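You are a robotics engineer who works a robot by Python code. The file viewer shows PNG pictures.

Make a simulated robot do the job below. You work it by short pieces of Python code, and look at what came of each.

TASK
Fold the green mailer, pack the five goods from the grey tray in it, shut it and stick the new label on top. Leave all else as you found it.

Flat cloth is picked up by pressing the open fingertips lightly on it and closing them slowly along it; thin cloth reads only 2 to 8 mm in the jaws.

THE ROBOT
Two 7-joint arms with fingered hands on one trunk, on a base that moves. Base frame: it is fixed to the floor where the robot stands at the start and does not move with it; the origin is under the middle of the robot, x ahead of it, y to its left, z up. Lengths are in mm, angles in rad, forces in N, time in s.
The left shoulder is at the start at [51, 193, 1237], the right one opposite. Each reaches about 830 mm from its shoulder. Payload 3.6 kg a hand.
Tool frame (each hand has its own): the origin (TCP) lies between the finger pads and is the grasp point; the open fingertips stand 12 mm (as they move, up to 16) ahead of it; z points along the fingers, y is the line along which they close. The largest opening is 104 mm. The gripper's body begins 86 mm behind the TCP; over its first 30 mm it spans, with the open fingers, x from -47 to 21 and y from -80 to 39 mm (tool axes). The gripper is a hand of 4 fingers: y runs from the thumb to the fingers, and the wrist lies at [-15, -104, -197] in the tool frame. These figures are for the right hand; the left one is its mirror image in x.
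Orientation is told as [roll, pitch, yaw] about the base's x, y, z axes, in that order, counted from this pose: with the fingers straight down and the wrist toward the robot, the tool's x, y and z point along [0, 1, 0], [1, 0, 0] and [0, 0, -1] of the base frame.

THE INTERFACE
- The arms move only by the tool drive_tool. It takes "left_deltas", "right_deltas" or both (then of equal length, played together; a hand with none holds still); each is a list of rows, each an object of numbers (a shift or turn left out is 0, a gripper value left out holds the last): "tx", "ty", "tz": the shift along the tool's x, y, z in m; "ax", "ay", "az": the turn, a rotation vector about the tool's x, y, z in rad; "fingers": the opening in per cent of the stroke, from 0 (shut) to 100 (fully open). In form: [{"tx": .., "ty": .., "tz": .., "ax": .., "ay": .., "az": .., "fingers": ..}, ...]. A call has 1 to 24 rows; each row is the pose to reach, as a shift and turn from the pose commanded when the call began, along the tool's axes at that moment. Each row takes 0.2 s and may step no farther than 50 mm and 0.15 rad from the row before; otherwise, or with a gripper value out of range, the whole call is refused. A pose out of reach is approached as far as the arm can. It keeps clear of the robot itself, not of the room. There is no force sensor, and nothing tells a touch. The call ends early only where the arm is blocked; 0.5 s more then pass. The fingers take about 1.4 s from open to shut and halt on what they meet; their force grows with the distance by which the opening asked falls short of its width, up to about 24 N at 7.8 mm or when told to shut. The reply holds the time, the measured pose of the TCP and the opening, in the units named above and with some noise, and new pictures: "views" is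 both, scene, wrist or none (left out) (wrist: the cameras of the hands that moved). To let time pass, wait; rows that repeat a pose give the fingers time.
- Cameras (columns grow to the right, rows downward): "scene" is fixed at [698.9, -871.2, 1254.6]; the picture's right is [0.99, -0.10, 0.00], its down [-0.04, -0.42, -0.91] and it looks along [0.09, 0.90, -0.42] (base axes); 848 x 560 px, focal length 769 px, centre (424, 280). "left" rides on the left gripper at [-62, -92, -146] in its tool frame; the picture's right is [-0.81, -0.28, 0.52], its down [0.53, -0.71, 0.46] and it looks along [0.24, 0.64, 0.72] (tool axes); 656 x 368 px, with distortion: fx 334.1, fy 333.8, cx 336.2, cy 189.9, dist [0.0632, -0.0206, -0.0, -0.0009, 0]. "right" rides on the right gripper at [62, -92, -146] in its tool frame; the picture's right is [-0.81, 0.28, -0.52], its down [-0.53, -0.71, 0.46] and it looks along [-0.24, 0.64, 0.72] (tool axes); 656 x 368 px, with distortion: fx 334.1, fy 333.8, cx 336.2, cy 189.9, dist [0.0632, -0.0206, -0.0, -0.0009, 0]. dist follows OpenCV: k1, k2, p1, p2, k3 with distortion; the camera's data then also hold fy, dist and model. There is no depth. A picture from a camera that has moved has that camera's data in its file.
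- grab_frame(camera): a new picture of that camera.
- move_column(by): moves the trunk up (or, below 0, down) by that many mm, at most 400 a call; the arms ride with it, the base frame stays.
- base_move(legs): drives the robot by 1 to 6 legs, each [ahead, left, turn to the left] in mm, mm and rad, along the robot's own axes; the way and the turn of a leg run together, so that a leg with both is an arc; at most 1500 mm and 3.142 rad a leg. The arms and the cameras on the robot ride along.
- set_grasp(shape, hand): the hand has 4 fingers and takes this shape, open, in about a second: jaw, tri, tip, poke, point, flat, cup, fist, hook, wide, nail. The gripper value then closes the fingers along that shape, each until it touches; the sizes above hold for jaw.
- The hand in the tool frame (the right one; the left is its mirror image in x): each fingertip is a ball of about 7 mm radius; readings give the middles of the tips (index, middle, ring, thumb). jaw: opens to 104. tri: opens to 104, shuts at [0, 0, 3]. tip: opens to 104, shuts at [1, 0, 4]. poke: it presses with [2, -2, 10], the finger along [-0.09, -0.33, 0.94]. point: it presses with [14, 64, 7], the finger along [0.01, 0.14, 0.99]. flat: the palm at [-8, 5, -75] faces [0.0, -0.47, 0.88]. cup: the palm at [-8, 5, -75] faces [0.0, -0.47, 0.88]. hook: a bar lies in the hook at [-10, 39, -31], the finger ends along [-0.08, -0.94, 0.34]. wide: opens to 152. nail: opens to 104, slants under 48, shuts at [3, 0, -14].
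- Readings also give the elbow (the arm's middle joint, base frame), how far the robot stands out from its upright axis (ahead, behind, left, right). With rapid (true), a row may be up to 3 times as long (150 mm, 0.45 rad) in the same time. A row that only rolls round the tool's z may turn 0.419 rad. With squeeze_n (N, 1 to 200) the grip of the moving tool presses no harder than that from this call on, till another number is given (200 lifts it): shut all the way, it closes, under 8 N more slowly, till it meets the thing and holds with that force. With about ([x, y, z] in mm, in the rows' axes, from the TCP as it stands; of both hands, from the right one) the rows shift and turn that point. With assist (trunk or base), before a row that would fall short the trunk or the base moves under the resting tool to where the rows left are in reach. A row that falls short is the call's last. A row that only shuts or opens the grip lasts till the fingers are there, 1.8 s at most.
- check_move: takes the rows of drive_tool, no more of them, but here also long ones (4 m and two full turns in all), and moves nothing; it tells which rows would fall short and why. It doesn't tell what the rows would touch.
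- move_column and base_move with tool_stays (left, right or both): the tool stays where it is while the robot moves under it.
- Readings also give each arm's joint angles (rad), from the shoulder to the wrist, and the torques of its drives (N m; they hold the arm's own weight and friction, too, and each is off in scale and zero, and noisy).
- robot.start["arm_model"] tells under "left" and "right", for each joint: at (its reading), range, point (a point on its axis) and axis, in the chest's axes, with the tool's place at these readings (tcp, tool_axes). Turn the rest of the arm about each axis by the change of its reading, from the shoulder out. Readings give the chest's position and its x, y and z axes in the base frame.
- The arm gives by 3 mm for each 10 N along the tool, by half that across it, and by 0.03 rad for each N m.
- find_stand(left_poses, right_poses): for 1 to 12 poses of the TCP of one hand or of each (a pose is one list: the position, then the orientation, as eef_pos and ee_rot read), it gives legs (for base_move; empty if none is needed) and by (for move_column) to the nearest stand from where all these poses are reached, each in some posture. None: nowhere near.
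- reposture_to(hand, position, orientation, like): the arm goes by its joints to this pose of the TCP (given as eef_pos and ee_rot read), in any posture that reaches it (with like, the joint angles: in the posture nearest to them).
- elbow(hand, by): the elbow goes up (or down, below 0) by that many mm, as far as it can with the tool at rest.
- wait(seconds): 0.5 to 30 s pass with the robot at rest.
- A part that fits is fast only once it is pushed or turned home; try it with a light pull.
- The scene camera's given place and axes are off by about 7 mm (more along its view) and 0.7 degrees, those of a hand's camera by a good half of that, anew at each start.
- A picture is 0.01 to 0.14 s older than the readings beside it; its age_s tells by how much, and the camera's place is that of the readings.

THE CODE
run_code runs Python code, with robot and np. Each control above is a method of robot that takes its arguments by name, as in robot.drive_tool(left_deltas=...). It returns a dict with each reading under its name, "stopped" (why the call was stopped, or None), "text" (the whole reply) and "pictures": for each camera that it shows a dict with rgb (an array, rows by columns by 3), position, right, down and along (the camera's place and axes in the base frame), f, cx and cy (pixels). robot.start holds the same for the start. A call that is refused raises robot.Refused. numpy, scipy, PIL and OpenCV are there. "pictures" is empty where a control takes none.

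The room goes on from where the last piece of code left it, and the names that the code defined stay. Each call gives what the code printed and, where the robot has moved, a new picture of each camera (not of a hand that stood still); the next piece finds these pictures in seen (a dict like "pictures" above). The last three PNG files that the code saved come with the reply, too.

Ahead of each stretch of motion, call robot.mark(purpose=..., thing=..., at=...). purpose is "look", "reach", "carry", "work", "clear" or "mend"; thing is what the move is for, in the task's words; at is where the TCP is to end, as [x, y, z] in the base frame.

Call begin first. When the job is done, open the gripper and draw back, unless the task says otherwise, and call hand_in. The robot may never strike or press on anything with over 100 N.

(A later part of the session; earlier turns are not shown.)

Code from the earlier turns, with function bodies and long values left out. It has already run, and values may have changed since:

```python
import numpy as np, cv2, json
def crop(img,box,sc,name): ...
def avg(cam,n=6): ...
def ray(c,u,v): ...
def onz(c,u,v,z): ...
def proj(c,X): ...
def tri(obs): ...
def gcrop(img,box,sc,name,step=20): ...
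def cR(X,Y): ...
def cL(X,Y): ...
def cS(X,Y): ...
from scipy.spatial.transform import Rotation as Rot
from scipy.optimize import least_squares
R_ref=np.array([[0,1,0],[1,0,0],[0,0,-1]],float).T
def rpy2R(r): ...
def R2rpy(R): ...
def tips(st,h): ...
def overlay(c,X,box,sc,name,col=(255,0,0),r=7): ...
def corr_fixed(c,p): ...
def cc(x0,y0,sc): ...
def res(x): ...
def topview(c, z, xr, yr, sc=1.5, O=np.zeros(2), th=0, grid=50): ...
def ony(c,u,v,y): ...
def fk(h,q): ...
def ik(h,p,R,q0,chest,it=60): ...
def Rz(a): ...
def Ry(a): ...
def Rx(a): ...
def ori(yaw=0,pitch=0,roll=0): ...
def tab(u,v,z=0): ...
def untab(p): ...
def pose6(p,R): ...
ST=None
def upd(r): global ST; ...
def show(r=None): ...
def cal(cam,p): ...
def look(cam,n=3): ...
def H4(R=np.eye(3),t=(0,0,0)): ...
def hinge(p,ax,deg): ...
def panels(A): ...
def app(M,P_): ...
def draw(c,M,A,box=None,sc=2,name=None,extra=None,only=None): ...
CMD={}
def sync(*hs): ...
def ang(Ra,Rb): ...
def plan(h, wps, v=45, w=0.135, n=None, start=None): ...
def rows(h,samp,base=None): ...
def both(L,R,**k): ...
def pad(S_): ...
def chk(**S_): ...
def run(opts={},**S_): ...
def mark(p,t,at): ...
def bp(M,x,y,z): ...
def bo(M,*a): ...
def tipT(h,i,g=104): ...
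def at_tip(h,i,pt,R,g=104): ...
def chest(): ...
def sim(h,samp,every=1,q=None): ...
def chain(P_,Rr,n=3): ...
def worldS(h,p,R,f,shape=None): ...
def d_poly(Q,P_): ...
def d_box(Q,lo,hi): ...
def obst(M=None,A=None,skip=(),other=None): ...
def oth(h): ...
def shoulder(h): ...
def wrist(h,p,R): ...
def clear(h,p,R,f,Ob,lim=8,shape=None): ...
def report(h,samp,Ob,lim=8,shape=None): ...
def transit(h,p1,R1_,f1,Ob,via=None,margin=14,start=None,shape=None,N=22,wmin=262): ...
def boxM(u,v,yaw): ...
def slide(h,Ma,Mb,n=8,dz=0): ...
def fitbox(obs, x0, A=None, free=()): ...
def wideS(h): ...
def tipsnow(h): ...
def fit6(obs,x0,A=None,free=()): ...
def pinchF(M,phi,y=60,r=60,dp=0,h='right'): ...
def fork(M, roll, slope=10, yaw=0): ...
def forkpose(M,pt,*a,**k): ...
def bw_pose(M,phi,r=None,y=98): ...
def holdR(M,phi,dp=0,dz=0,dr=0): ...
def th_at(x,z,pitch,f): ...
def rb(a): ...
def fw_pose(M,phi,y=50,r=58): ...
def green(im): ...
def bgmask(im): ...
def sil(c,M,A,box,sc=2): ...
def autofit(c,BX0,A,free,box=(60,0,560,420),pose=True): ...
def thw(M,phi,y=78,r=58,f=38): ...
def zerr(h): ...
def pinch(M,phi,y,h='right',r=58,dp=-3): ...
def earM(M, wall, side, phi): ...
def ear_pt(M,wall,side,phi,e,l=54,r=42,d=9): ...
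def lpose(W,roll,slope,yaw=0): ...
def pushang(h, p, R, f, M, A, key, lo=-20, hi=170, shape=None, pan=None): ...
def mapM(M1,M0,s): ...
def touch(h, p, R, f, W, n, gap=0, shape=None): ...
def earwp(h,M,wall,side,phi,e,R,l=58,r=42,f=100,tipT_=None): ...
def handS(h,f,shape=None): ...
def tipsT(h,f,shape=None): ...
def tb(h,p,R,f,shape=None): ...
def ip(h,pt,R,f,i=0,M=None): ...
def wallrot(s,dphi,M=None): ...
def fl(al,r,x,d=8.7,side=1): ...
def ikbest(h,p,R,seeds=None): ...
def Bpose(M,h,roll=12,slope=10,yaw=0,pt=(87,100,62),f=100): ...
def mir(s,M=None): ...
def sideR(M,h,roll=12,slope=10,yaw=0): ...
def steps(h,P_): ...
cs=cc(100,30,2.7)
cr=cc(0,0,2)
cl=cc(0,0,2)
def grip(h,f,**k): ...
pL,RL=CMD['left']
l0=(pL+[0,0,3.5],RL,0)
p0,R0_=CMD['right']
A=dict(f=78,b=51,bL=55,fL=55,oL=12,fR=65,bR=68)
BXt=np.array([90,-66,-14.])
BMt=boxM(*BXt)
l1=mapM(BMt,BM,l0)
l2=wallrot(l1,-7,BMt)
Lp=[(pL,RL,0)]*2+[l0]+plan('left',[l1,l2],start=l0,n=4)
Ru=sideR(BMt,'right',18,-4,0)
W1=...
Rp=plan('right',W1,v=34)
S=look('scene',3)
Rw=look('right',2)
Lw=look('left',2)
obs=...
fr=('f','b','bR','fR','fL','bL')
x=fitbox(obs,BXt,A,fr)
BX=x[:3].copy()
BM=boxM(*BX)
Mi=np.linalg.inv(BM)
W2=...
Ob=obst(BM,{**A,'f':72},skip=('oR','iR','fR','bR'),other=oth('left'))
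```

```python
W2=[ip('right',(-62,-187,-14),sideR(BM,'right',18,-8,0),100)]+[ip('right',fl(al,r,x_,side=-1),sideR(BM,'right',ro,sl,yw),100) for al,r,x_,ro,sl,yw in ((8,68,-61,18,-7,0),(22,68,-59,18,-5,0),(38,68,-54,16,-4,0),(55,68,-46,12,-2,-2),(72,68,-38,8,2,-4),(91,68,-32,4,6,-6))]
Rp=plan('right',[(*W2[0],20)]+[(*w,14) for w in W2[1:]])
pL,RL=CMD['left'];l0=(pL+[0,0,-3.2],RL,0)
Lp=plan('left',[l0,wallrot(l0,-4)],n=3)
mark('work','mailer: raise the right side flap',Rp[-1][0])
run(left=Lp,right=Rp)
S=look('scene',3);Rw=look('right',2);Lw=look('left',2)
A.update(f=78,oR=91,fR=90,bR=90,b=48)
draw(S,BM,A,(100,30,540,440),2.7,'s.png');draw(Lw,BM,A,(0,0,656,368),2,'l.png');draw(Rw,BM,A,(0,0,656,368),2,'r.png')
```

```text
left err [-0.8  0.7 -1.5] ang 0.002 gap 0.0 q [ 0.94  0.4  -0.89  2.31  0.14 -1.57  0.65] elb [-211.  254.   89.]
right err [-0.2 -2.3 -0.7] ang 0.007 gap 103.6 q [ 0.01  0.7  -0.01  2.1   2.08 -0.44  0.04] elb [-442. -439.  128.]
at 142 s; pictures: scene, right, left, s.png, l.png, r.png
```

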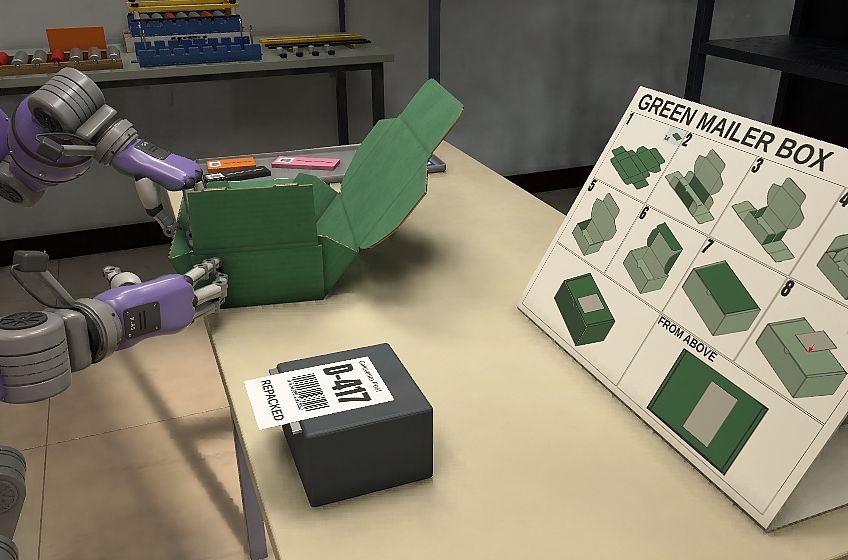

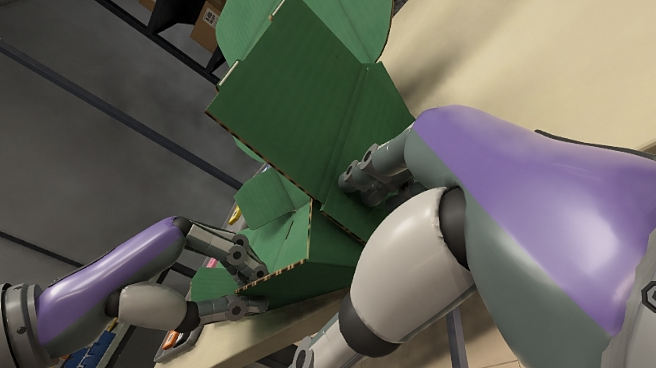

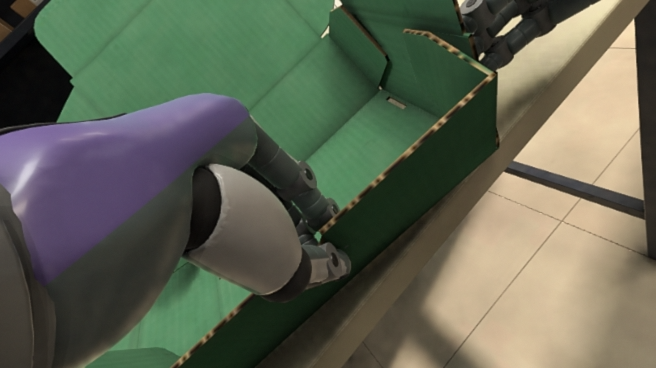

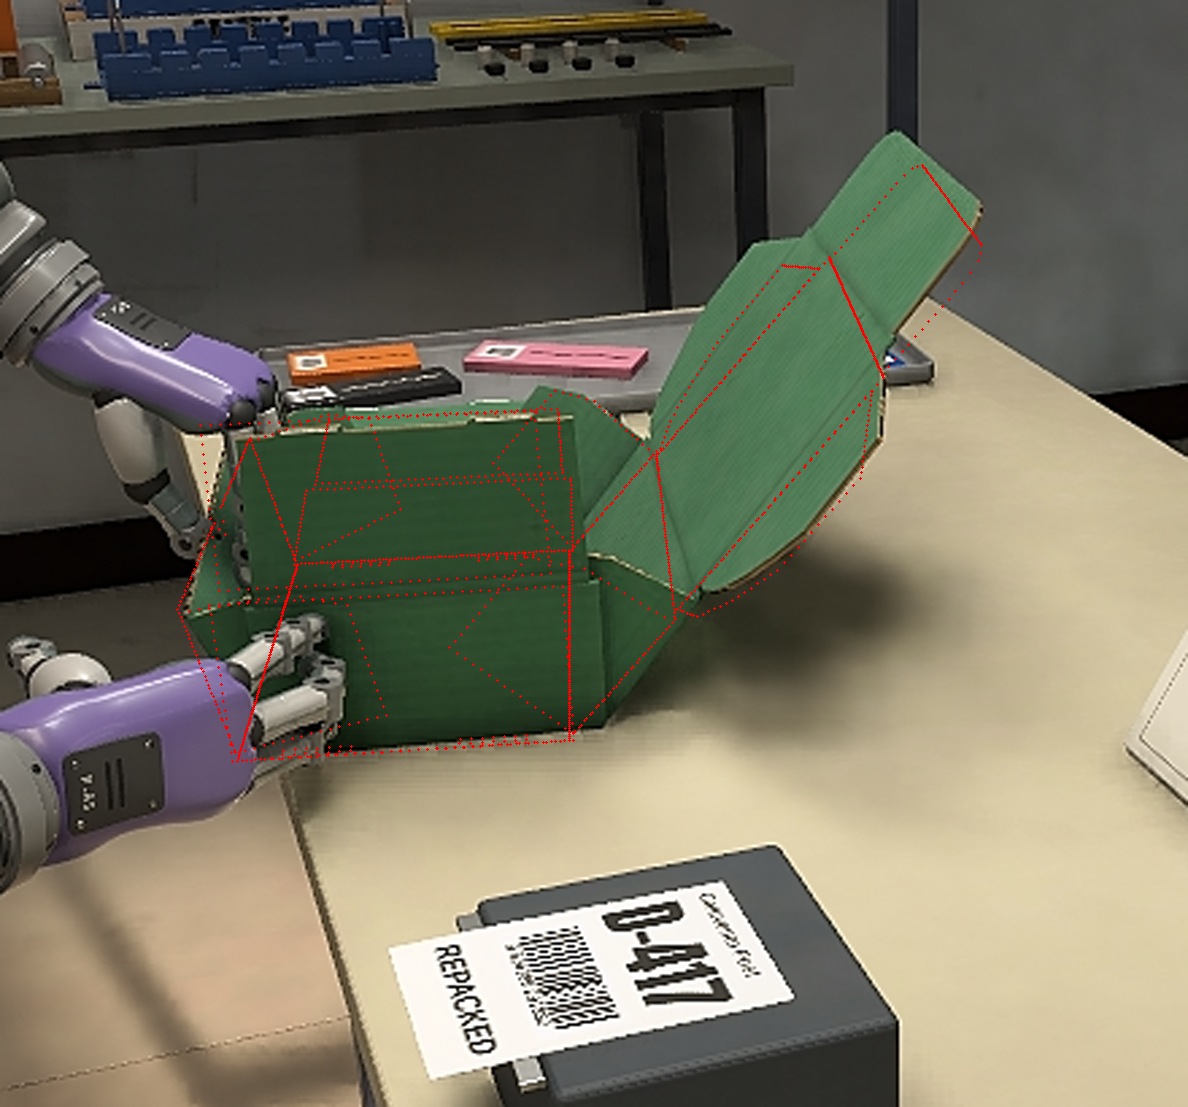

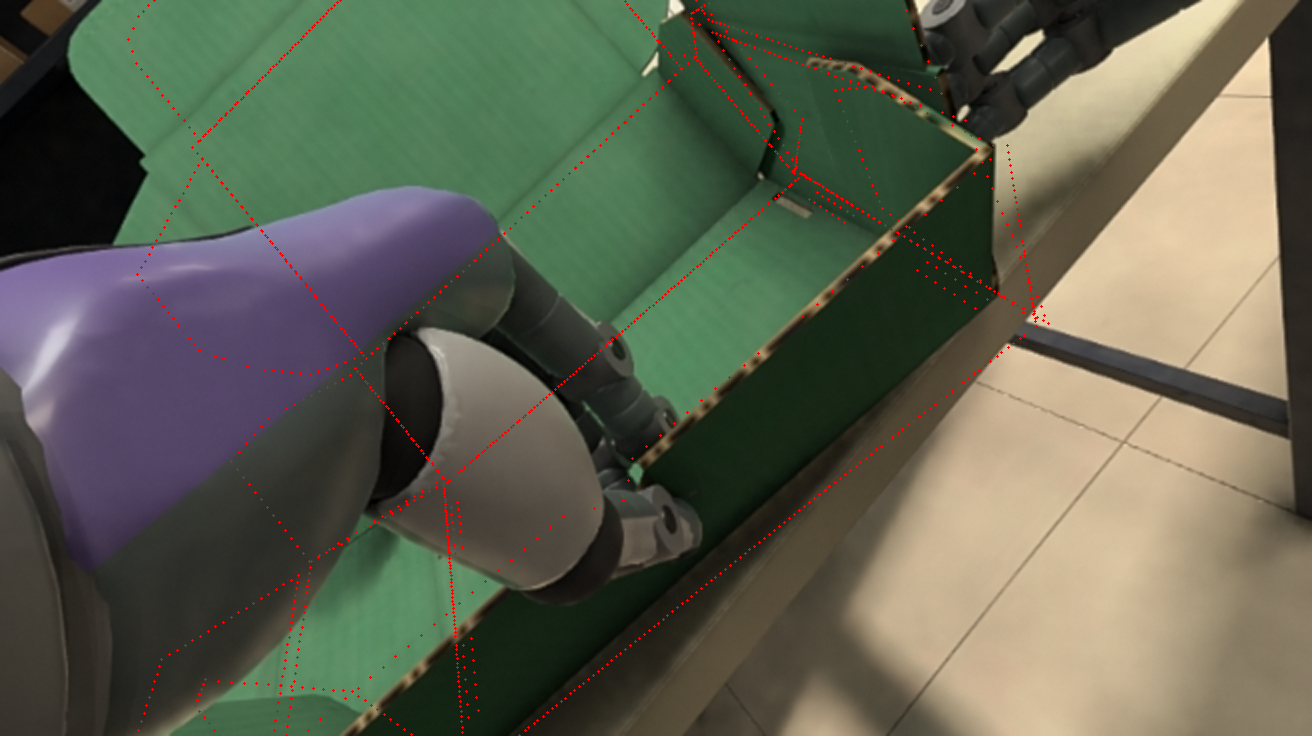

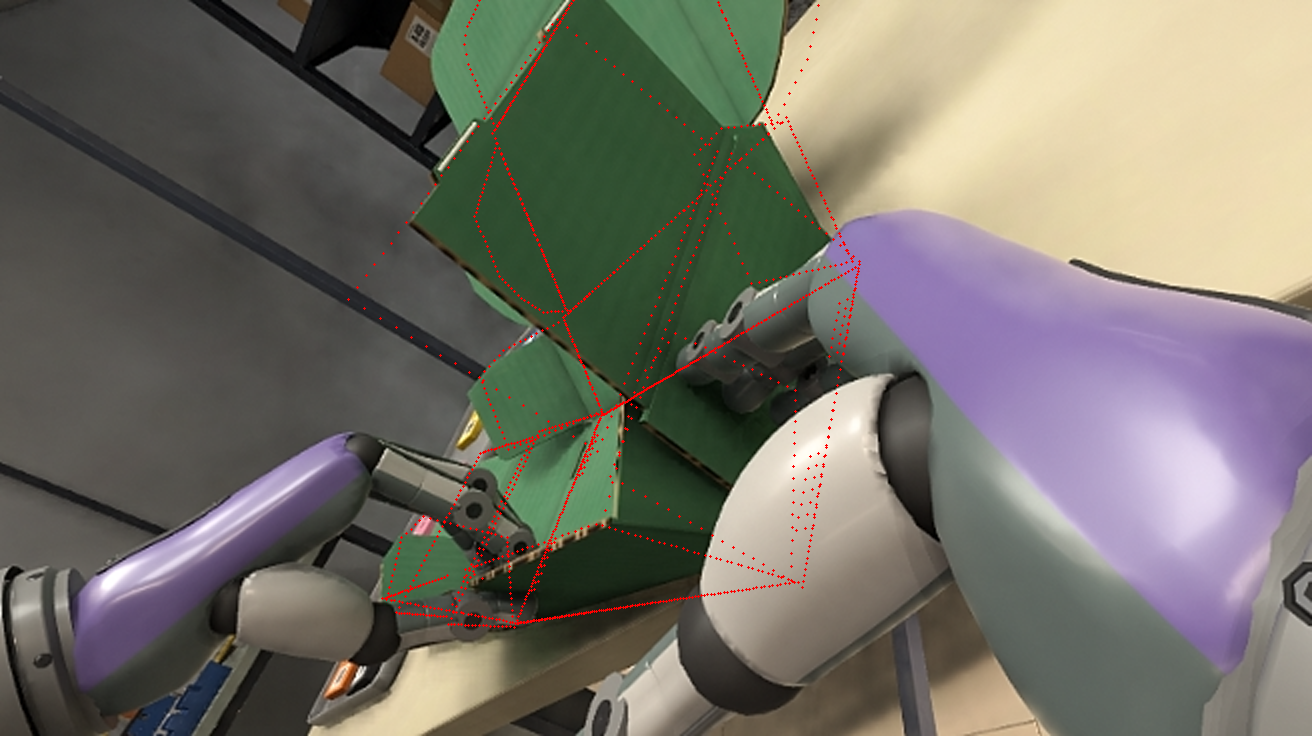

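```python
obs=[(S,cs(237,438),'iR',3),(S,cs(573,417),'iR',2),(S,cs(247,605),'oR',3),(S,cs(598,580),'oR',2),(S,cs(605,726),'oR',1),(S,cs(188,614),'fR',4),(S,cs(698,597),'bR',4),(S,cs(752,243),'dL',4),(S,cs(880,438),'dR',4),(S,cs(540,386),'bL',2),(S,cs(648,440),'bL',4),
(Lw,cl(989,148),'fR',4),(Lw,cl(810,63),'fR',2),(Lw,cl(762,176),'base',1),(Lw,cl(945,70),'oR',3),(Lw,cl(998,295),'base',0),(Lw,cl(775,118),'bR',1),
(Rw,cr(411,222),'iR',3),(Rw,cr(642,420),'oR',3),(Rw,cr(611,523),'fR',4),(Rw,cr(470,582),'fL',4),(Rw,cr(469,393),'bL',2),(Rw,cr(488,452),'bL',1)]
fr=('f','b','bR','fR','oR','iR','bL')
x6,M6=fit6(obs,[92,-62,-11],A,fr)
x=fitbox(obs,[92,-62,-11],A,fr)
print(app(np.linalg.inv(M6),tips(ST,'right')).round(),app(np.linalg.inv(M6),tips(ST,'left')).round(),ST['left_joint torques'])
```

```text
[ 98.8 -66.1 -11.6  -1.9  -1.9  -2.1  71.3  51.7  89.3  86.7  82.8  -3.2
  64.7] res [ -3.1   1.9  -2.   -1.2  -0.2   2.6   0.7  -1.1   3.3  -1.2   4.4   1.6
   0.5  -1.1   5.2   2.4  -3.3  -5.8   2.    3.2   4.3   2.6  -3.1   4.5
   0.8   0.8   4.3  -6.    2.4   5.1   0.4  -1.4   0.6   0.6  -2.3  -1.7
   1.7   0.1   4.3  -8.7 -32.2  14.3   5.5  -5.3  14.8   0.1]
[ 98.2 -64.4 -11.8  70.   53.6  89.   87.8  83.7   1.9  62.3] res [  0.9  -0.1   1.5   0.8   0.9   2.5   2.    2.9   2.6   1.9   3.9   1.5
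  -0.2   2.8   5.1  -0.8  -3.8   1.3   2.2   0.5   3.8   0.5  -1.2   2.7
   1.4   1.6   6.3  -1.1   0.6   4.9  -0.3   1.1   4.9   5.3  -2.3  -1.5
   2.3  -1.6   4.1  -8.7 -39.7  10.9   2.9  -6.8  11.8  -1.1]
[[ -48. -135.   67.]
 [ -51. -134.   50.]
 [ -51. -139.   33.]
 [-169. -142.   73.]] [[ -93.   -9.   51.]
 [ -91.   10.   53.]
 [ -93.   25.   58.]
 [-106.    0.   53.]] [7.33, -0.64, 2.08, 3.02, 0.31, 0.49, -0.02]
at 142 s; pictures: none, as the robot has not moved
```

```python
obs=[o for o in obs if not (o[0] is Rw and o[2] in('fL','bL'))]
x=fitbox(obs,[92,-62,-11],A,('f','b','bR','fR','oR','iR'))
BX=x[:3].copy();BM=boxM(*BX);Mi=np.linalg.inv(BM)
pL,RL=CMD['left'];q=app(Mi,pL)[0];print(q.round(1),np.degrees(R2rpy(BM[:3,:3].T@RL)))
Rh=Rot.from_rotvec(BM[:3,1]*np.radians(11)).as_matrix()@RL
Lp=plan('left',[(bp(BM,q[0]+10,q[1],q[2]+3),None,0),(bp(BM,-74,q[1],q[2]+3.5),Rh,0)],n=4)
mark('work','mailer: front wall upright',Lp[-1][0])
run(left=Lp)
Rpr=ip('right',fl(58,118,-42,side=-1),sideR(BM,'right',4,8,-6),100)
Rp=plan('right',[ip('right',fl(72,85,-42,side=-1),sideR(BM,'right',4,7,-6),100),Rpr],v=20)
mark('work','mailer: prop the right side flap',Rp[-1][0])
run(right=Rp)
S=look('scene',3);Rw=look('right',2);Lw=look('left',2)
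A.update(f=88,oR=58,fR=85,bR=78,b=52,iR=0)
draw(S,BM,A,(100,30,540,440),2.7,'s.png');draw(Lw,BM,A,(0,0,656,368),2,'l.png');draw(Rw,BM,A,(0,0,656,368),2,'r.png')
```

```text
[ 93.8 -60.   -9.7  69.   51.4  85.7  86.5  83.1   2. ] res [ 0.7  0.2  1.1 -0.3  0.5  2.6  1.3  1.2  1.6 -0.2  2.1  2.   0.2  1.6
  0.7  0.7  0.7  1.7 -0.  -0.4 -1.2  0.2  2.9  4.3  1.7  2.   2.   3.5
  1.4  5.1 -0.4  2.5  2.9  3.1 -1.9 -1.5  2.2 -0.8  3.8 -5.1]
[-93.   -1.7  51.8] [  1.08876471  -8.89303481 -14.06511999]
left err [-1.9  0.1 -1.2] ang 0.004 gap 0.0 q [ 1.06  0.31 -0.8   2.15  0.37 -1.7   0.61] elb [-174.  227.  102.]
right err [-0.2 -3.3  0.2] ang 0.004 gap 102.8 q [-0.04  0.82  0.22  2.04  2.23 -0.65  0.04] elb [-442. -466.  163.]
at 145 s; pictures: scene, right, left, s.png, l.png, r.png
```

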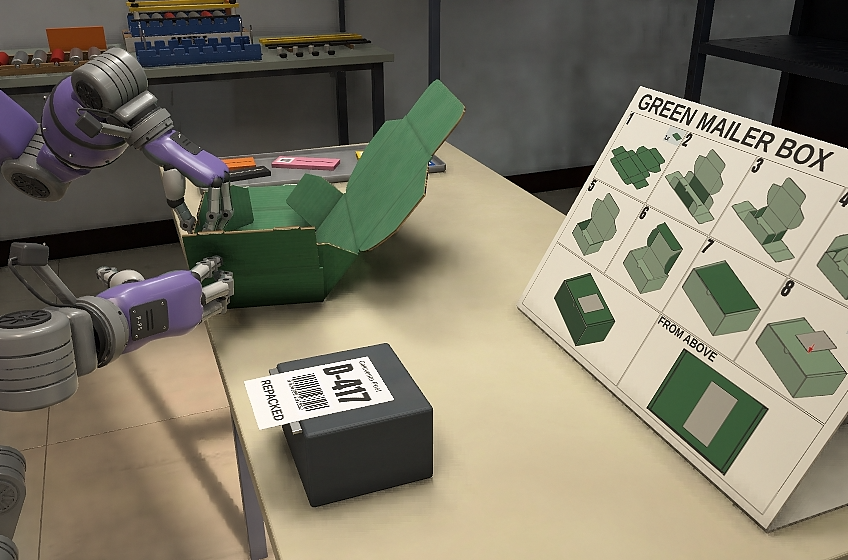

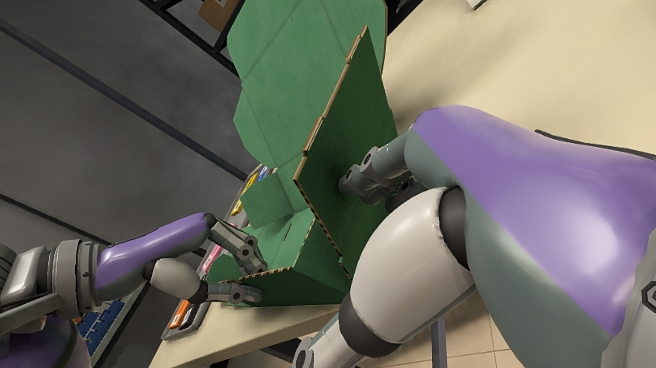

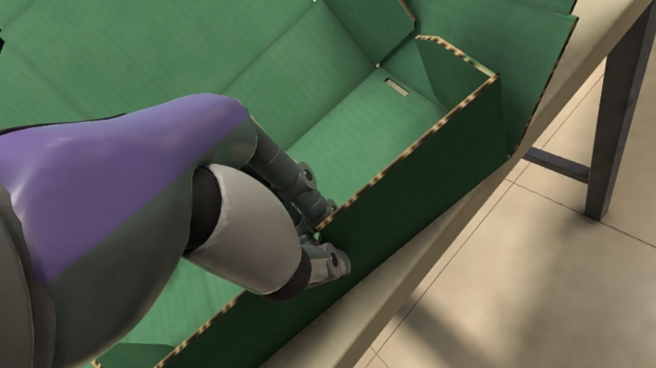

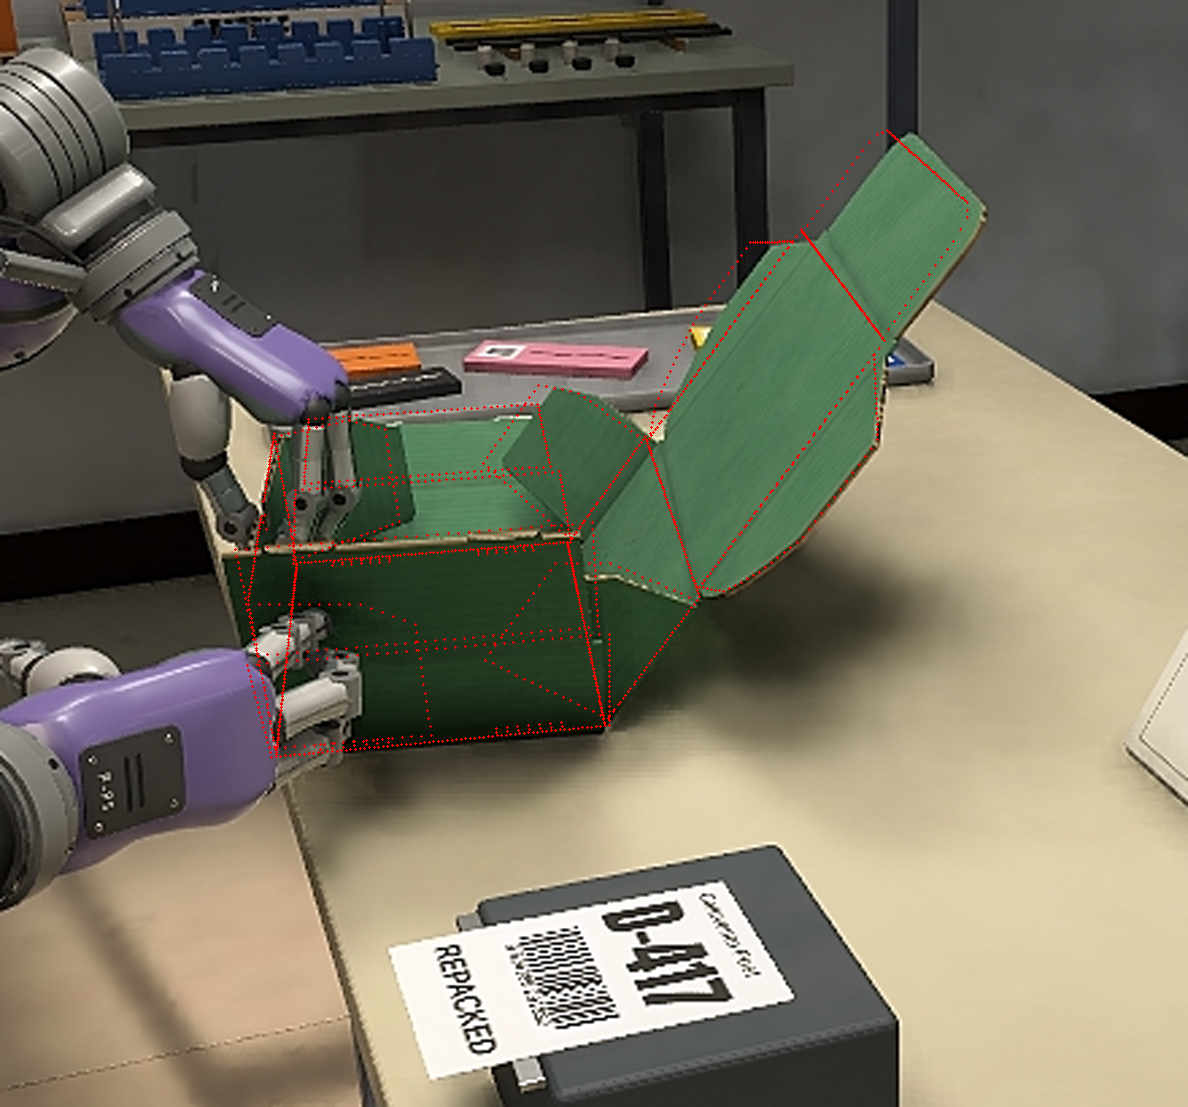

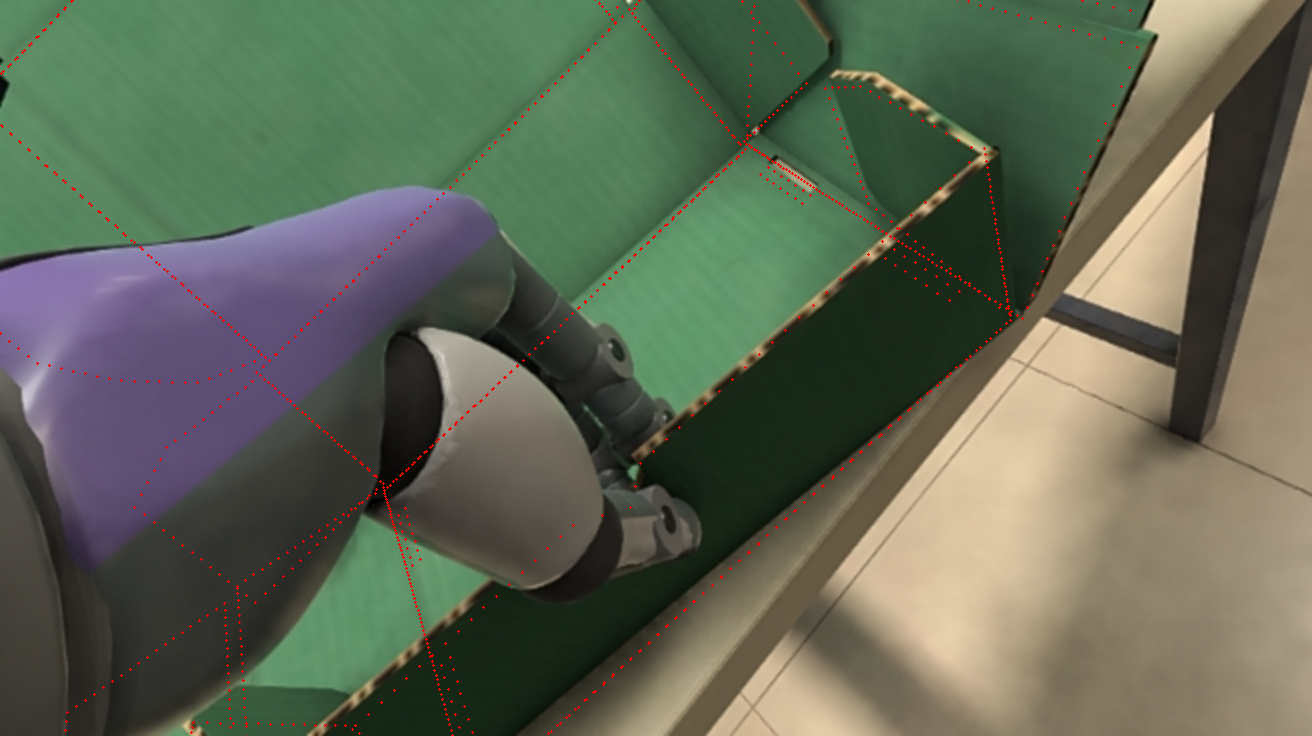

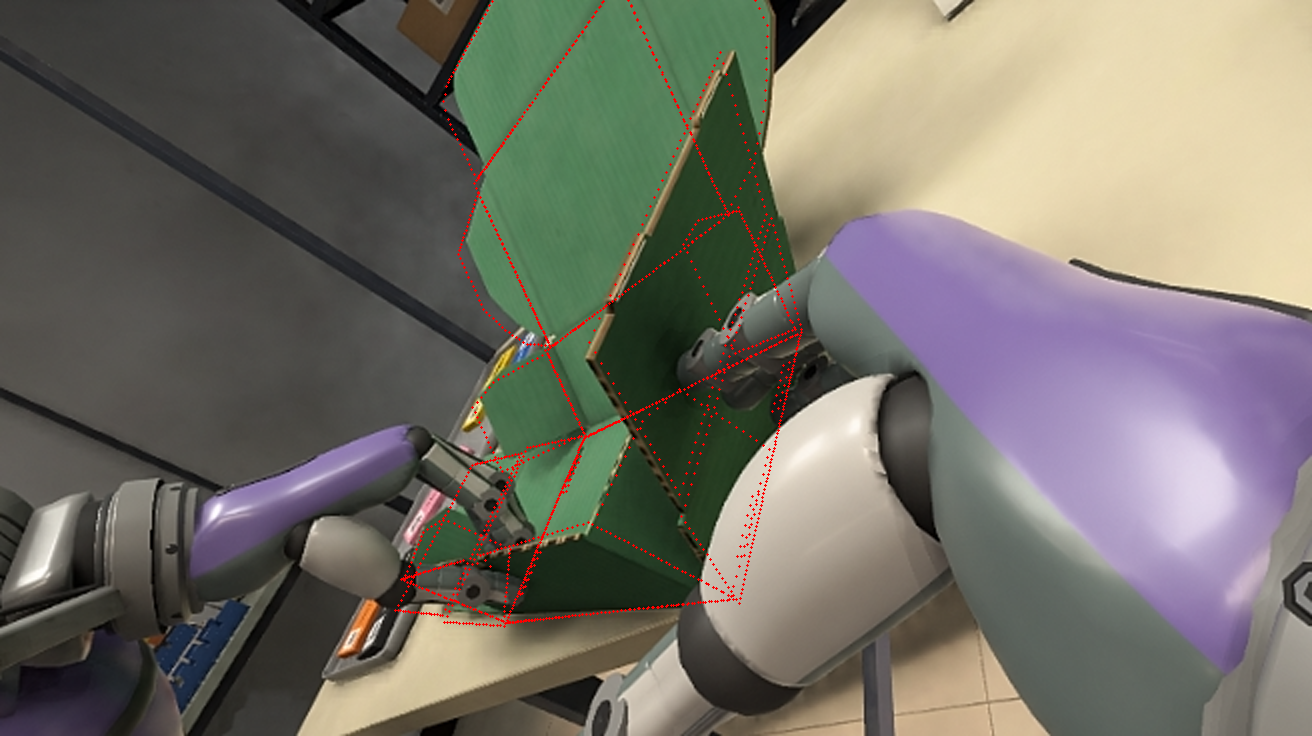

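```python
obs=[(S,cs(224,553),'iR',3),(S,cs(581,534),'iR',2),(S,cs(604,642),'oR',2),(S,cs(607,728),'oR',1),(S,cs(698,603),'bR',4),(S,cs(772,246),'dL',4),(S,cs(877,445),'dR',4),(S,cs(554,388),'bL',2),(S,cs(502,463),'bL',1),(S,cs(662,441),'bL',4),(S,cs(414,518),'fL',1),(S,cs(398,426),'fL',2),(S,cs(532,416),'iL',2),
(Lw,cl(994,152),'fR',4),(Lw,cl(833,75),'fR',2),(Lw,cl(756,131),'base',1),(Lw,cl(1156,35),'oR',3),(Lw,cl(1020,315),'base',0),(Lw,cl(832,48),'bR',1),(Lw,cl(188,724),'fL',4),
(Rw,cr(590,360),'iR',3),(Rw,cr(733,52),'iR',2),(Rw,cr(586,536),'fR',4),(Rw,cr(481,399),'bL',2),(Rw,cr(500,453),'bL',1),(Rw,cr(466,243),'dL',4)]
fr=('f','b','bR','fR','oR','iR','bL','fL','oL')
x=fitbox(obs,BX,A,fr)
BX=x[:3].copy();BM=boxM(*BX);Mi=np.linalg.inv(BM);A.update(zip(fr,x[3:]))
def backrot(s,dphi,M=None):
    M=BM if M is None else M
    T=M@hinge((76,0,0),(0,-1,0),dphi)@np.linalg.inv(M);return (app(T,s[0])[0],T[:3,:3]@s[1],*s[2:])
Re=BM[:3,:3]@Ry(-4)@Rx(-6)@Rz(-90)@R_ref
print(BM[:3,:3].T@Re)
e0=(bp(BM,61,144,66),Re,38);e1=(bp(BM,61,128,66),Re,0);e2=backrot((bp(BM,61,121,66),Re,0),35)
Ob=obst(BM,A,other=oth('right'))
for s in (e0,e1): print(tb('left',*s),clear('left',*s,Ob,20),ikbest('left',*s[:2]))
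print(tb('left',*e2),clear('left',*e2,obst(BM,{**A,'b':87,'bL':87,'f':81},other=oth('right')),25),ikbest('left',*e2[:2]))
```

```text
[ 99.7 -64.3 -13.   90.3  52.7  68.8  83.   54.7   5.2  62.5  41.3  10.1] res [ -0.5   0.5   0.3   0.    0.6   2.9   1.1   1.6  -0.1   1.7   2.7  -0.4
  -2.    1.2   0.7  -0.4  -0.4   0.8   1.8   0.8  -1.4   0.5   1.2   0.5
  15.4  -1.  -11.7   0.7   2.5   3.2   2.6   1.9   0.2   8.3  -2.8   1.5
   4.3   4.7  33.4  17.   -1.4  -0.6   0.9  -2.5   4.   -9.2   0.6  -4.4
   5.9   1.4   2.1  -4.1]
[[ 9.97564050e-01 -7.29153700e-03  6.93743405e-02]
 [ 2.18775826e-16 -9.94521895e-01 -1.04528463e-01]
 [ 6.97564737e-02  1.04273837e-01 -9.92099290e-01]]
[[55, 108, 66], [72, 108, 67], [88, 107, 72], [61, 180, 60]] W587 bL:f2_9 16 [ 1.72  0.34 -0.95  0.7   1.72 -1.53 -1.58] e0/0.00 m0.48 j6 W587 elb[-64. 231. 259.]
[[55, 121, 62], [72, 121, 64], [88, 120, 69], [61, 136, 62]] W581 bL:th_6 -9 [ 1.71  0.33 -0.95  0.76  1.72 -1.51 -1.53] e0/0.00 m0.50 j6 W581 elb[-65. 229. 255.]
[[23, 114, 39], [36, 114, 50], [46, 113, 63], [28, 129, 42]] W439 b:f2_9 25, bL:f1_9 -2 [ 1.26  0.73 -0.84  1.61  1.6  -0.9  -1.63] e0/0.00 m0.90 j4 W439 elb[-170.  341.  183.]
at 145 s; pictures: none, as the robot has not moved
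```

```python
def fitbox(obs,x0,A=None,free=()):
    A=dict(A or {})
    def rs(x):
        M=boxM(*x[:3]);P_=panels({**A,**dict(zip(free,x[3:]))});r=[]
        for c,uv,n,i in obs: r+=list(proj(c,app(M,P_[n][i] if n else np.array(i,float)))[0]-uv)
        return np.array(r)
    so=least_squares(rs,np.r_[x0,[A.get(k,0) for k in free]],loss='cauchy',f_scale=1.5)
    e=np.hypot(*so.fun.reshape(-1,2).T)
    print(so.x[:3].round(1),{k:round(float(v),1) for k,v in zip(free,so.x[3:])},'median %.1f'%np.median(e),'bad',[(obs[i][2],obs[i][3],round(e[i])) for i in np.where(e>4)[0]])
    return so.x
A.update(fL=55,bL=55,oL=5)
x=fitbox(obs,BX,A,fr[:-1])
BX=x[:3].copy();BM=boxM(*BX);Mi=np.linalg.inv(BM);A.update(zip(fr,x[3:]))
draw(S,BM,A,(150,130,480,330),4,'s.png');draw(Lw,BM,A,(0,0,656,368),2,'l.png');draw(Rw,BM,A,(100,0,500,368),3,'r.png')
```

```text
[ 96.5 -62.  -11.8] {'f': 85.9, 'b': 51.7, 'bR': 70.1, 'fR': 85.0, 'oR': 55.3, 'iR': 3.4, 'bL': 52.0, 'fL': 54.0} median 1.2 bad [('iL', 2, 12), ('fR', 4, 7), ('base', 1, 5), ('oR', 3, 9), ('bR', 1, 7), ('fL', 4, 53), ('bL', 1, 6)]
at 145 s; pictures: s.png, l.png, r.png
```

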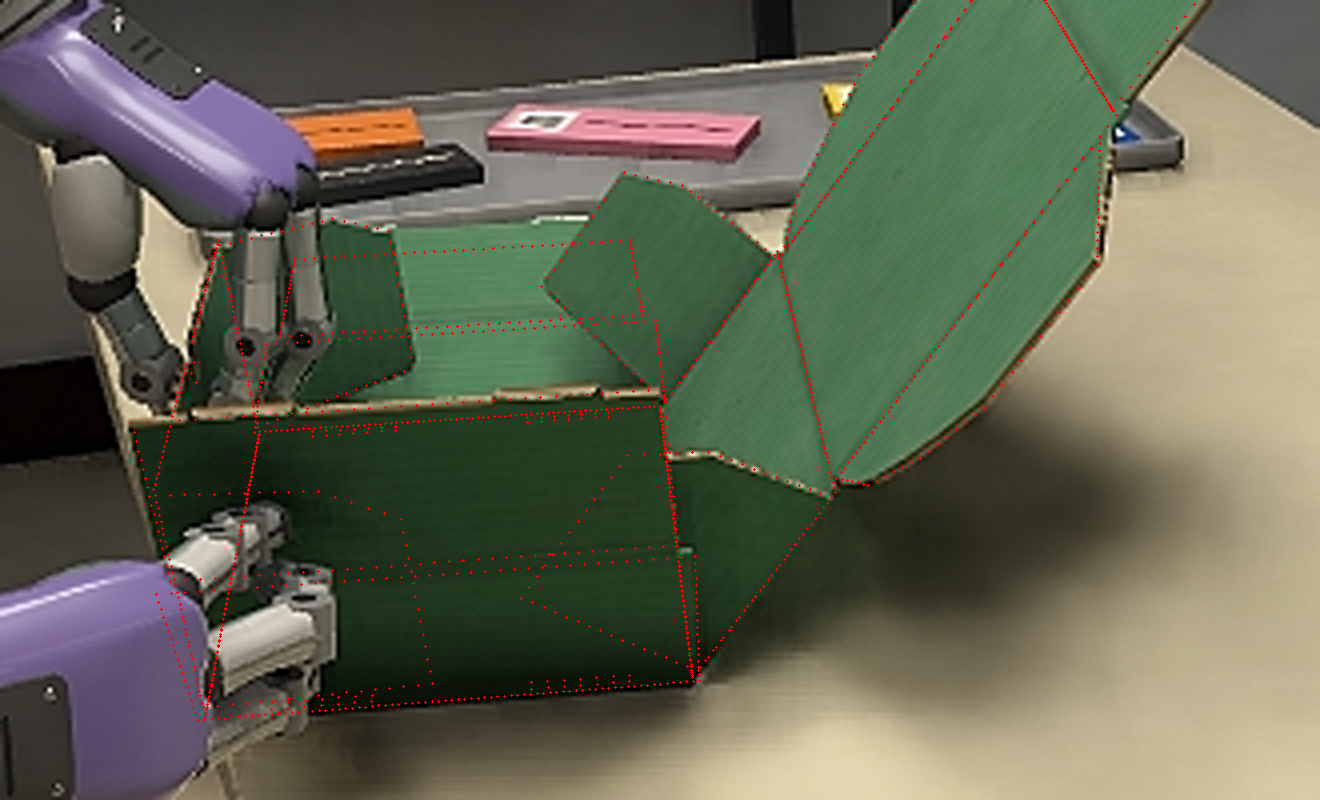

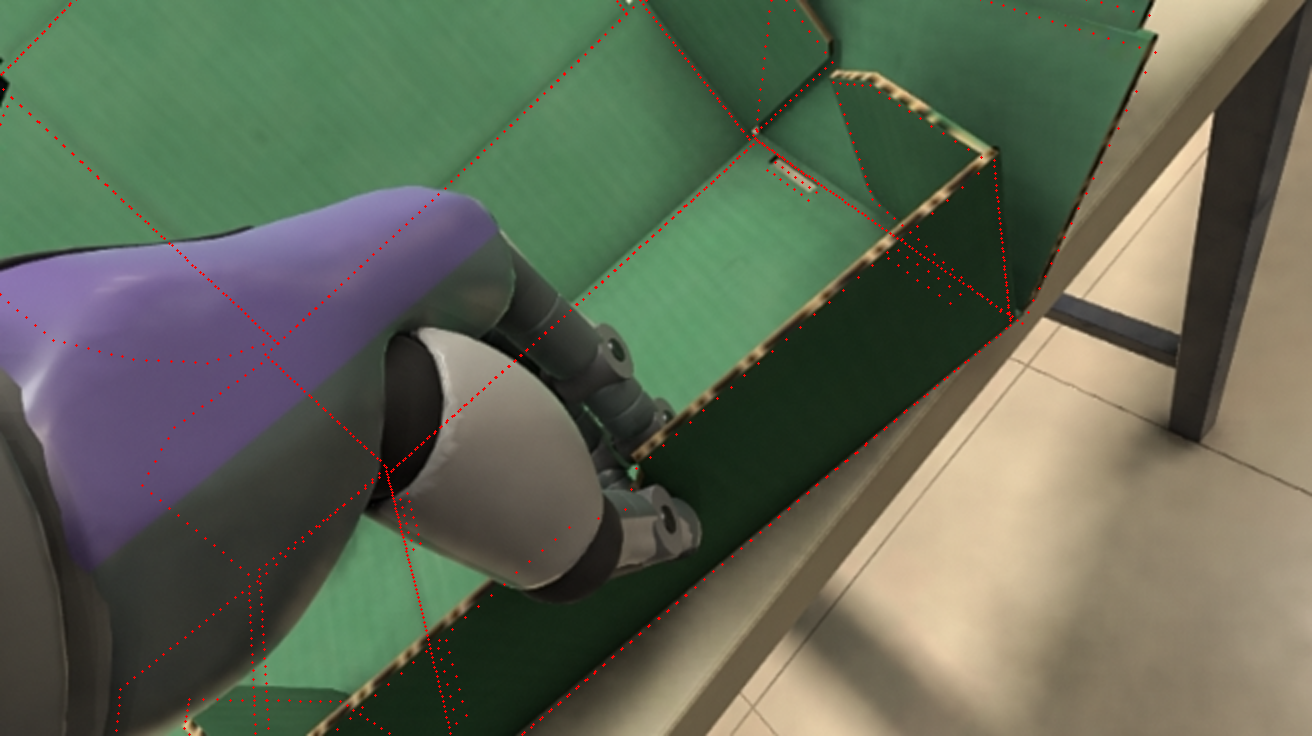

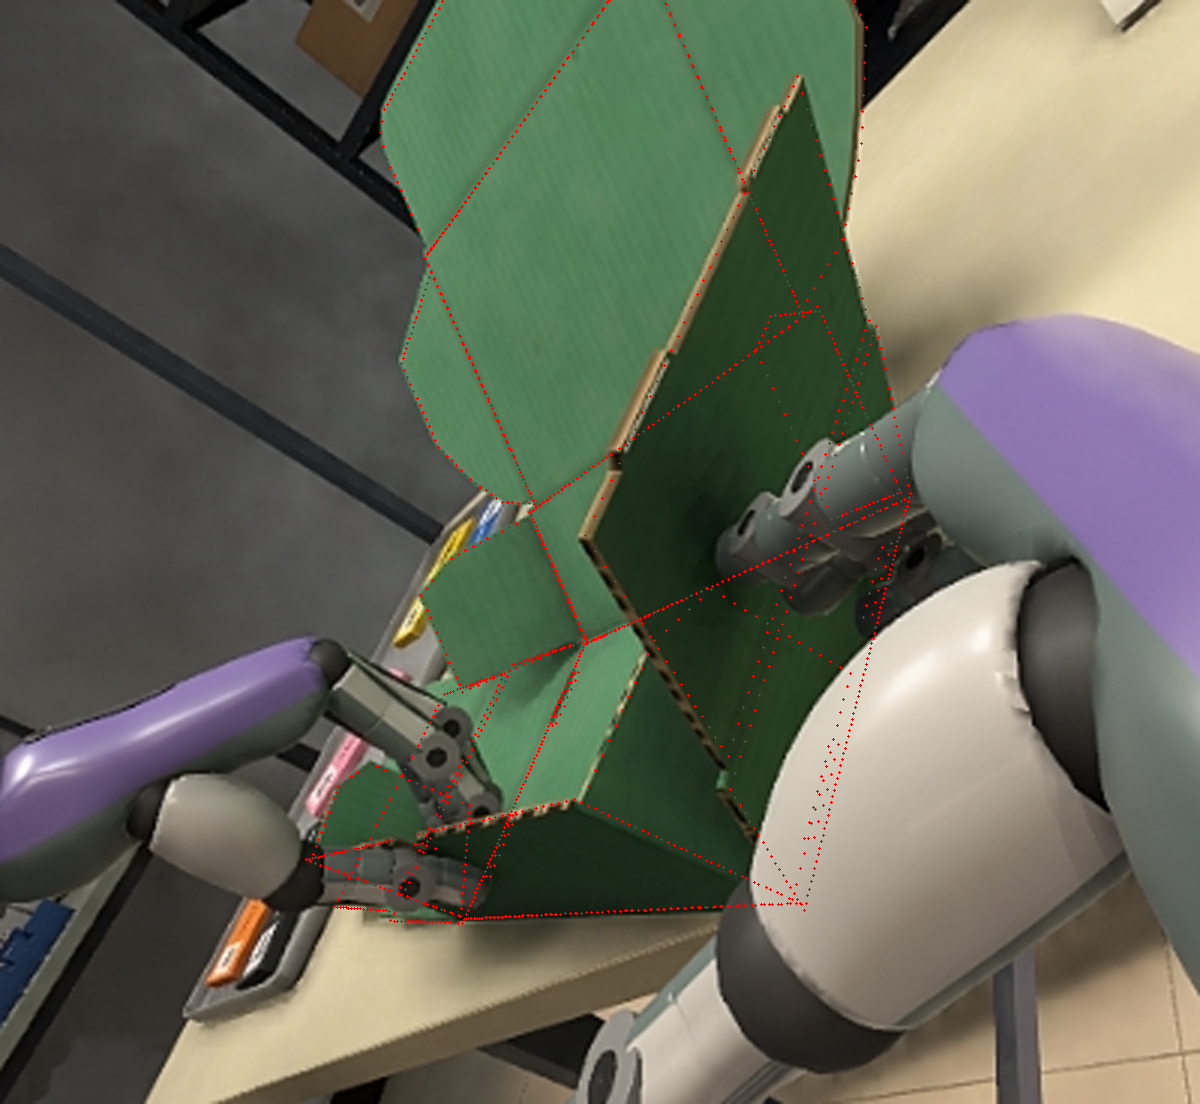

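```python
def solve_hand(h,M,A,s0,terms,skip=(),margin=4,wmax=560,wmin=250,wreg=0.03,freef=True,extraOb=None,marg=None):
    Ob=obst(M,A,skip=skip);Ob.update(extraOb or {});p0,R0_,f0=s0;sh=shoulder(h);Mi_=np.linalg.inv(M)
    def mk(x): return p0+x[:3],Rot.from_rotvec(x[3:6]/100).as_matrix()@R0_,float(np.clip(f0+(x[6] if freef else 0),0,100))
    def rs(x):
        p,R,f=mk(x);Q,r,lab=worldS(h,p,R,f);W=np.linalg.norm(wrist(h,p,R)-sh)
        out=[np.atleast_1d(terms(app(Mi_,Q),r,M[:3,:3].T@R,f))]
        for k,fn in Ob.items():
            mg=np.full(len(r),float((marg or {}).get(k,margin)))
            for kk,ids in (marg or {}).get('touch',{}).items():
                if kk==k: mg[ids]=-0.3
            out.append(np.maximum(mg-(fn(Q)-r),0))
        return np.r_[np.concatenate(out),max(W-wmax,0)*.3,max(wmin-W,0)*.3,x[3:6]*wreg,x[6]*0.01,max(f0+x[6]-100,0)]
    so=least_squares(rs,np.zeros(7),x_scale=5,max_nfev=60);return mk(so.x),so.cost
def wallc(q,phi):
    a=np.radians(phi);return (q[0]-76)*np.cos(a)+q[2]*np.sin(a),(q[0]-76)*np.sin(a)-q[2]*np.cos(a)
Au={**A,'f':81,'oL':0,'bL':53,'fL':54}
y_=np.array([.85,-.45,.25]);y_/=np.linalg.norm(y_);z_=np.array([-.25,-.8,-.5]);z_-=y_*(z_@y_);z_/=np.linalg.norm(z_)
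Ru_=BM[:3,:3]@np.array([np.cross(y_,z_),y_,z_]).T
U={}
for TH in ((-5,174),(10,180),(-20,176)):
  s=(bp(BM,*TH,9)-Ru_@tipsT('left',95)[3],Ru_,95);print(TH)
  for phi in (45,52,62,72,80,87):
    def terms(Q,r,R,f):
        rr,d=wallc(Q[9],phi)
        return np.r_[(Q[39]-[*TH,9])*[.5,.5,2],(d-8.5)*2,(rr-55)*.1,max(Q[9][1]-103,0)*.7,(Q[9][1]-100)*.05]
    s,c=solve_hand('left',BM,{**Au,'b':phi},s,terms,margin=3,marg=dict(table=6,touch=dict(b=[7,8,9,17,18,19,27,28,29],oL=[38,39],table=[37,38,39])))
    U[TH,phi]=s;print(' ',phi,'c%.1f f%.0f'%(c,s[2]),tb('left',*s),clear('left',*s,obst(BM,{**Au,'b':phi}),6),np.round((BM[:3,:3].T@s[1])[:,2],2))
```

```text
(-5, 174)
  45 c107.8 f86 [[122, 105, 37], [130, 118, 29], [138, 133, 25], [-2, 174, 9]] W500 table:th_9 3, b:f0_7 -7, lid:f0_6 1, bL:f0_6 -1, dL:f1_5 2, oL:th_9 0 [-0.02 -0.41 -0.91]
  52 c121.4 f86 [[116, 103, 37], [124, 116, 30], [132, 131, 26], [-6, 174, 9]] W494 table:th_9 3, b:f0_7 -8, lid:f0_6 2, bL:f0_6 -1, dL:f1_3 1, oL:th_9 0 [-0.01 -0.4  -0.92]
  62 c154.4 f79 [[103, 100, 30], [113, 113, 24], [121, 128, 22], [-7, 174, 9]] W491 table:th_9 3, b:f0_6 -8, lid:f0_4 3, bL:f0_5 -0, dL:f1_3 1, oL:th_9 0 [-0.03 -0.35 -0.94]
  72 c205.2 f74 [[93, 100, 21], [103, 113, 17], [113, 128, 17], [-7, 177, 9]] W479 table:th_9 3, b:f0_5 -8, lid:f0_3 1, bL:f0_3 0, dL:f0_3 3, oL:th_9 0 [-0.03 -0.22 -0.97]
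  80 c156.5 f67 [[89, 104, 12], [98, 118, 9], [107, 133, 11], [-8, 169, 9]] W455 table:th_9 3, b:f0_3 -7, lid:f0_2 1, fL:th_9 6, bL:f0_2 -1, dL:palm 1, oL:th_9 0 [-0.03 -0.11 -0.99]
  87 c168.0 f71 [[87, 105, 12], [96, 120, 10], [104, 135, 13], [-17, 171, 8]] W436 table:th_9 2, b:f0_3 -6, lid:f0_2 0, fL:th_8 3, bL:f0_2 -1, dL:palm -2, oL:th_9 -0 [ 0.01 -0.06 -1.  ]
(10, 180)
  45 c72.6 f79 [[126, 117, 35], [133, 127, 24], [140, 140, 15], [8, 176, 9]] W567 table:th_9 3, b:f0_8 -0, bL:f0_8 -0, dL:f0_5 3, oL:th_9 0 [-0.15 -0.66 -0.74]
  52 c66.1 f75 [[117, 116, 36], [125, 126, 25], [133, 139, 17], [7, 176, 9]] W566 table:th_9 3, b:f0_8 -0, bL:f0_8 -0, dL:f0_4 3, oL:th_9 0 [-0.15 -0.65 -0.75]
  62 c53.5 f67 [[103, 113, 29], [112, 124, 18], [121, 137, 11], [7, 175, 9]] W568 table:th_9 3, b:f0_7 1, bL:f0_7 1, dL:f0_3 2, oL:th_9 0 [-0.2  -0.6  -0.78]
  72 c29.7 f64 [[95, 110, 27], [104, 120, 17], [115, 133, 11], [7, 175, 9]] W568 table:th_9 3, b:f0_5 1, bL:f0_5 1, dL:f0_2 2, oL:th_9 0 [-0.22 -0.55 -0.81]
  80 c18.6 f63 [[89, 108, 26], [99, 118, 17], [110, 131, 11], [5, 177, 9]] W566 table:th_9 2, b:f0_9 0, bL:f0_5 3, dL:f0_1 1, oL:th_9 -0 [-0.22 -0.51 -0.83]
  87 c20.7 f61 [[86, 108, 27], [96, 118, 18], [107, 130, 12], [5, 176, 9]] W569 table:th_9 2, b:f0_9 1, bL:f0_8 4, dL:palm 2, oL:th_9 -0 [-0.23 -0.52 -0.82]
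(-20, 176)
  45 c143.9 f94 [[124, 106, 42], [132, 118, 34], [139, 134, 29], [-12, 177, 9]] W496 table:th_9 3, b:f0_8 -8, lid:f0_7 1, bL:f0_7 -1, dL:f1_5 2, oL:th_9 1 [-0.01 -0.44 -0.9 ]
  52 c112.5 f94 [[118, 104, 43], [126, 117, 35], [133, 132, 31], [-15, 178, 9]] W487 table:th_9 3, b:f0_7 -7, lid:f0_6 1, bL:f0_6 -1, dL:f0_6 2, oL:th_9 0 [ 0.01 -0.41 -0.91]
  62 c125.6 f92 [[108, 102, 43], [117, 116, 37], [124, 131, 34], [-20, 177, 9]] W472 table:th_9 3, b:f0_7 -8, lid:f0_6 2, bL:f0_6 -1, dL:f1_3 1, oL:th_9 0 [ 0.04 -0.37 -0.93]
  72 c156.2 f86 [[98, 101, 37], [107, 114, 32], [115, 130, 30], [-22, 178, 9]] W461 table:th_9 3, b:f0_6 -8, lid:f0_4 1, bL:f0_5 -1, dL:f1_3 1, oL:th_9 0 [ 0.04 -0.3  -0.95]
  80 c178.3 f85 [[91, 104, 36], [100, 118, 34], [108, 134, 35], [-27, 181, 8]] W430 table:th_9 2, b:f0_6 -7, lid:f0_4 1, bL:f0_5 -1, dL:f1_3 0, oL:th_9 -0 [ 0.12 -0.19 -0.97]
  87 c229.0 f81 [[86, 104, 25], [96, 117, 23], [105, 132, 26], [-25, 183, 8]] W427 table:th_9 2, b:f0_4 -9, lid:f0_3 0, bL:f1_2 -1, dL:f1_2 2, oL:th_9 -0 [ 0.1  -0.08 -0.99]
at 145 s; pictures: none, as the robot has not moved
```

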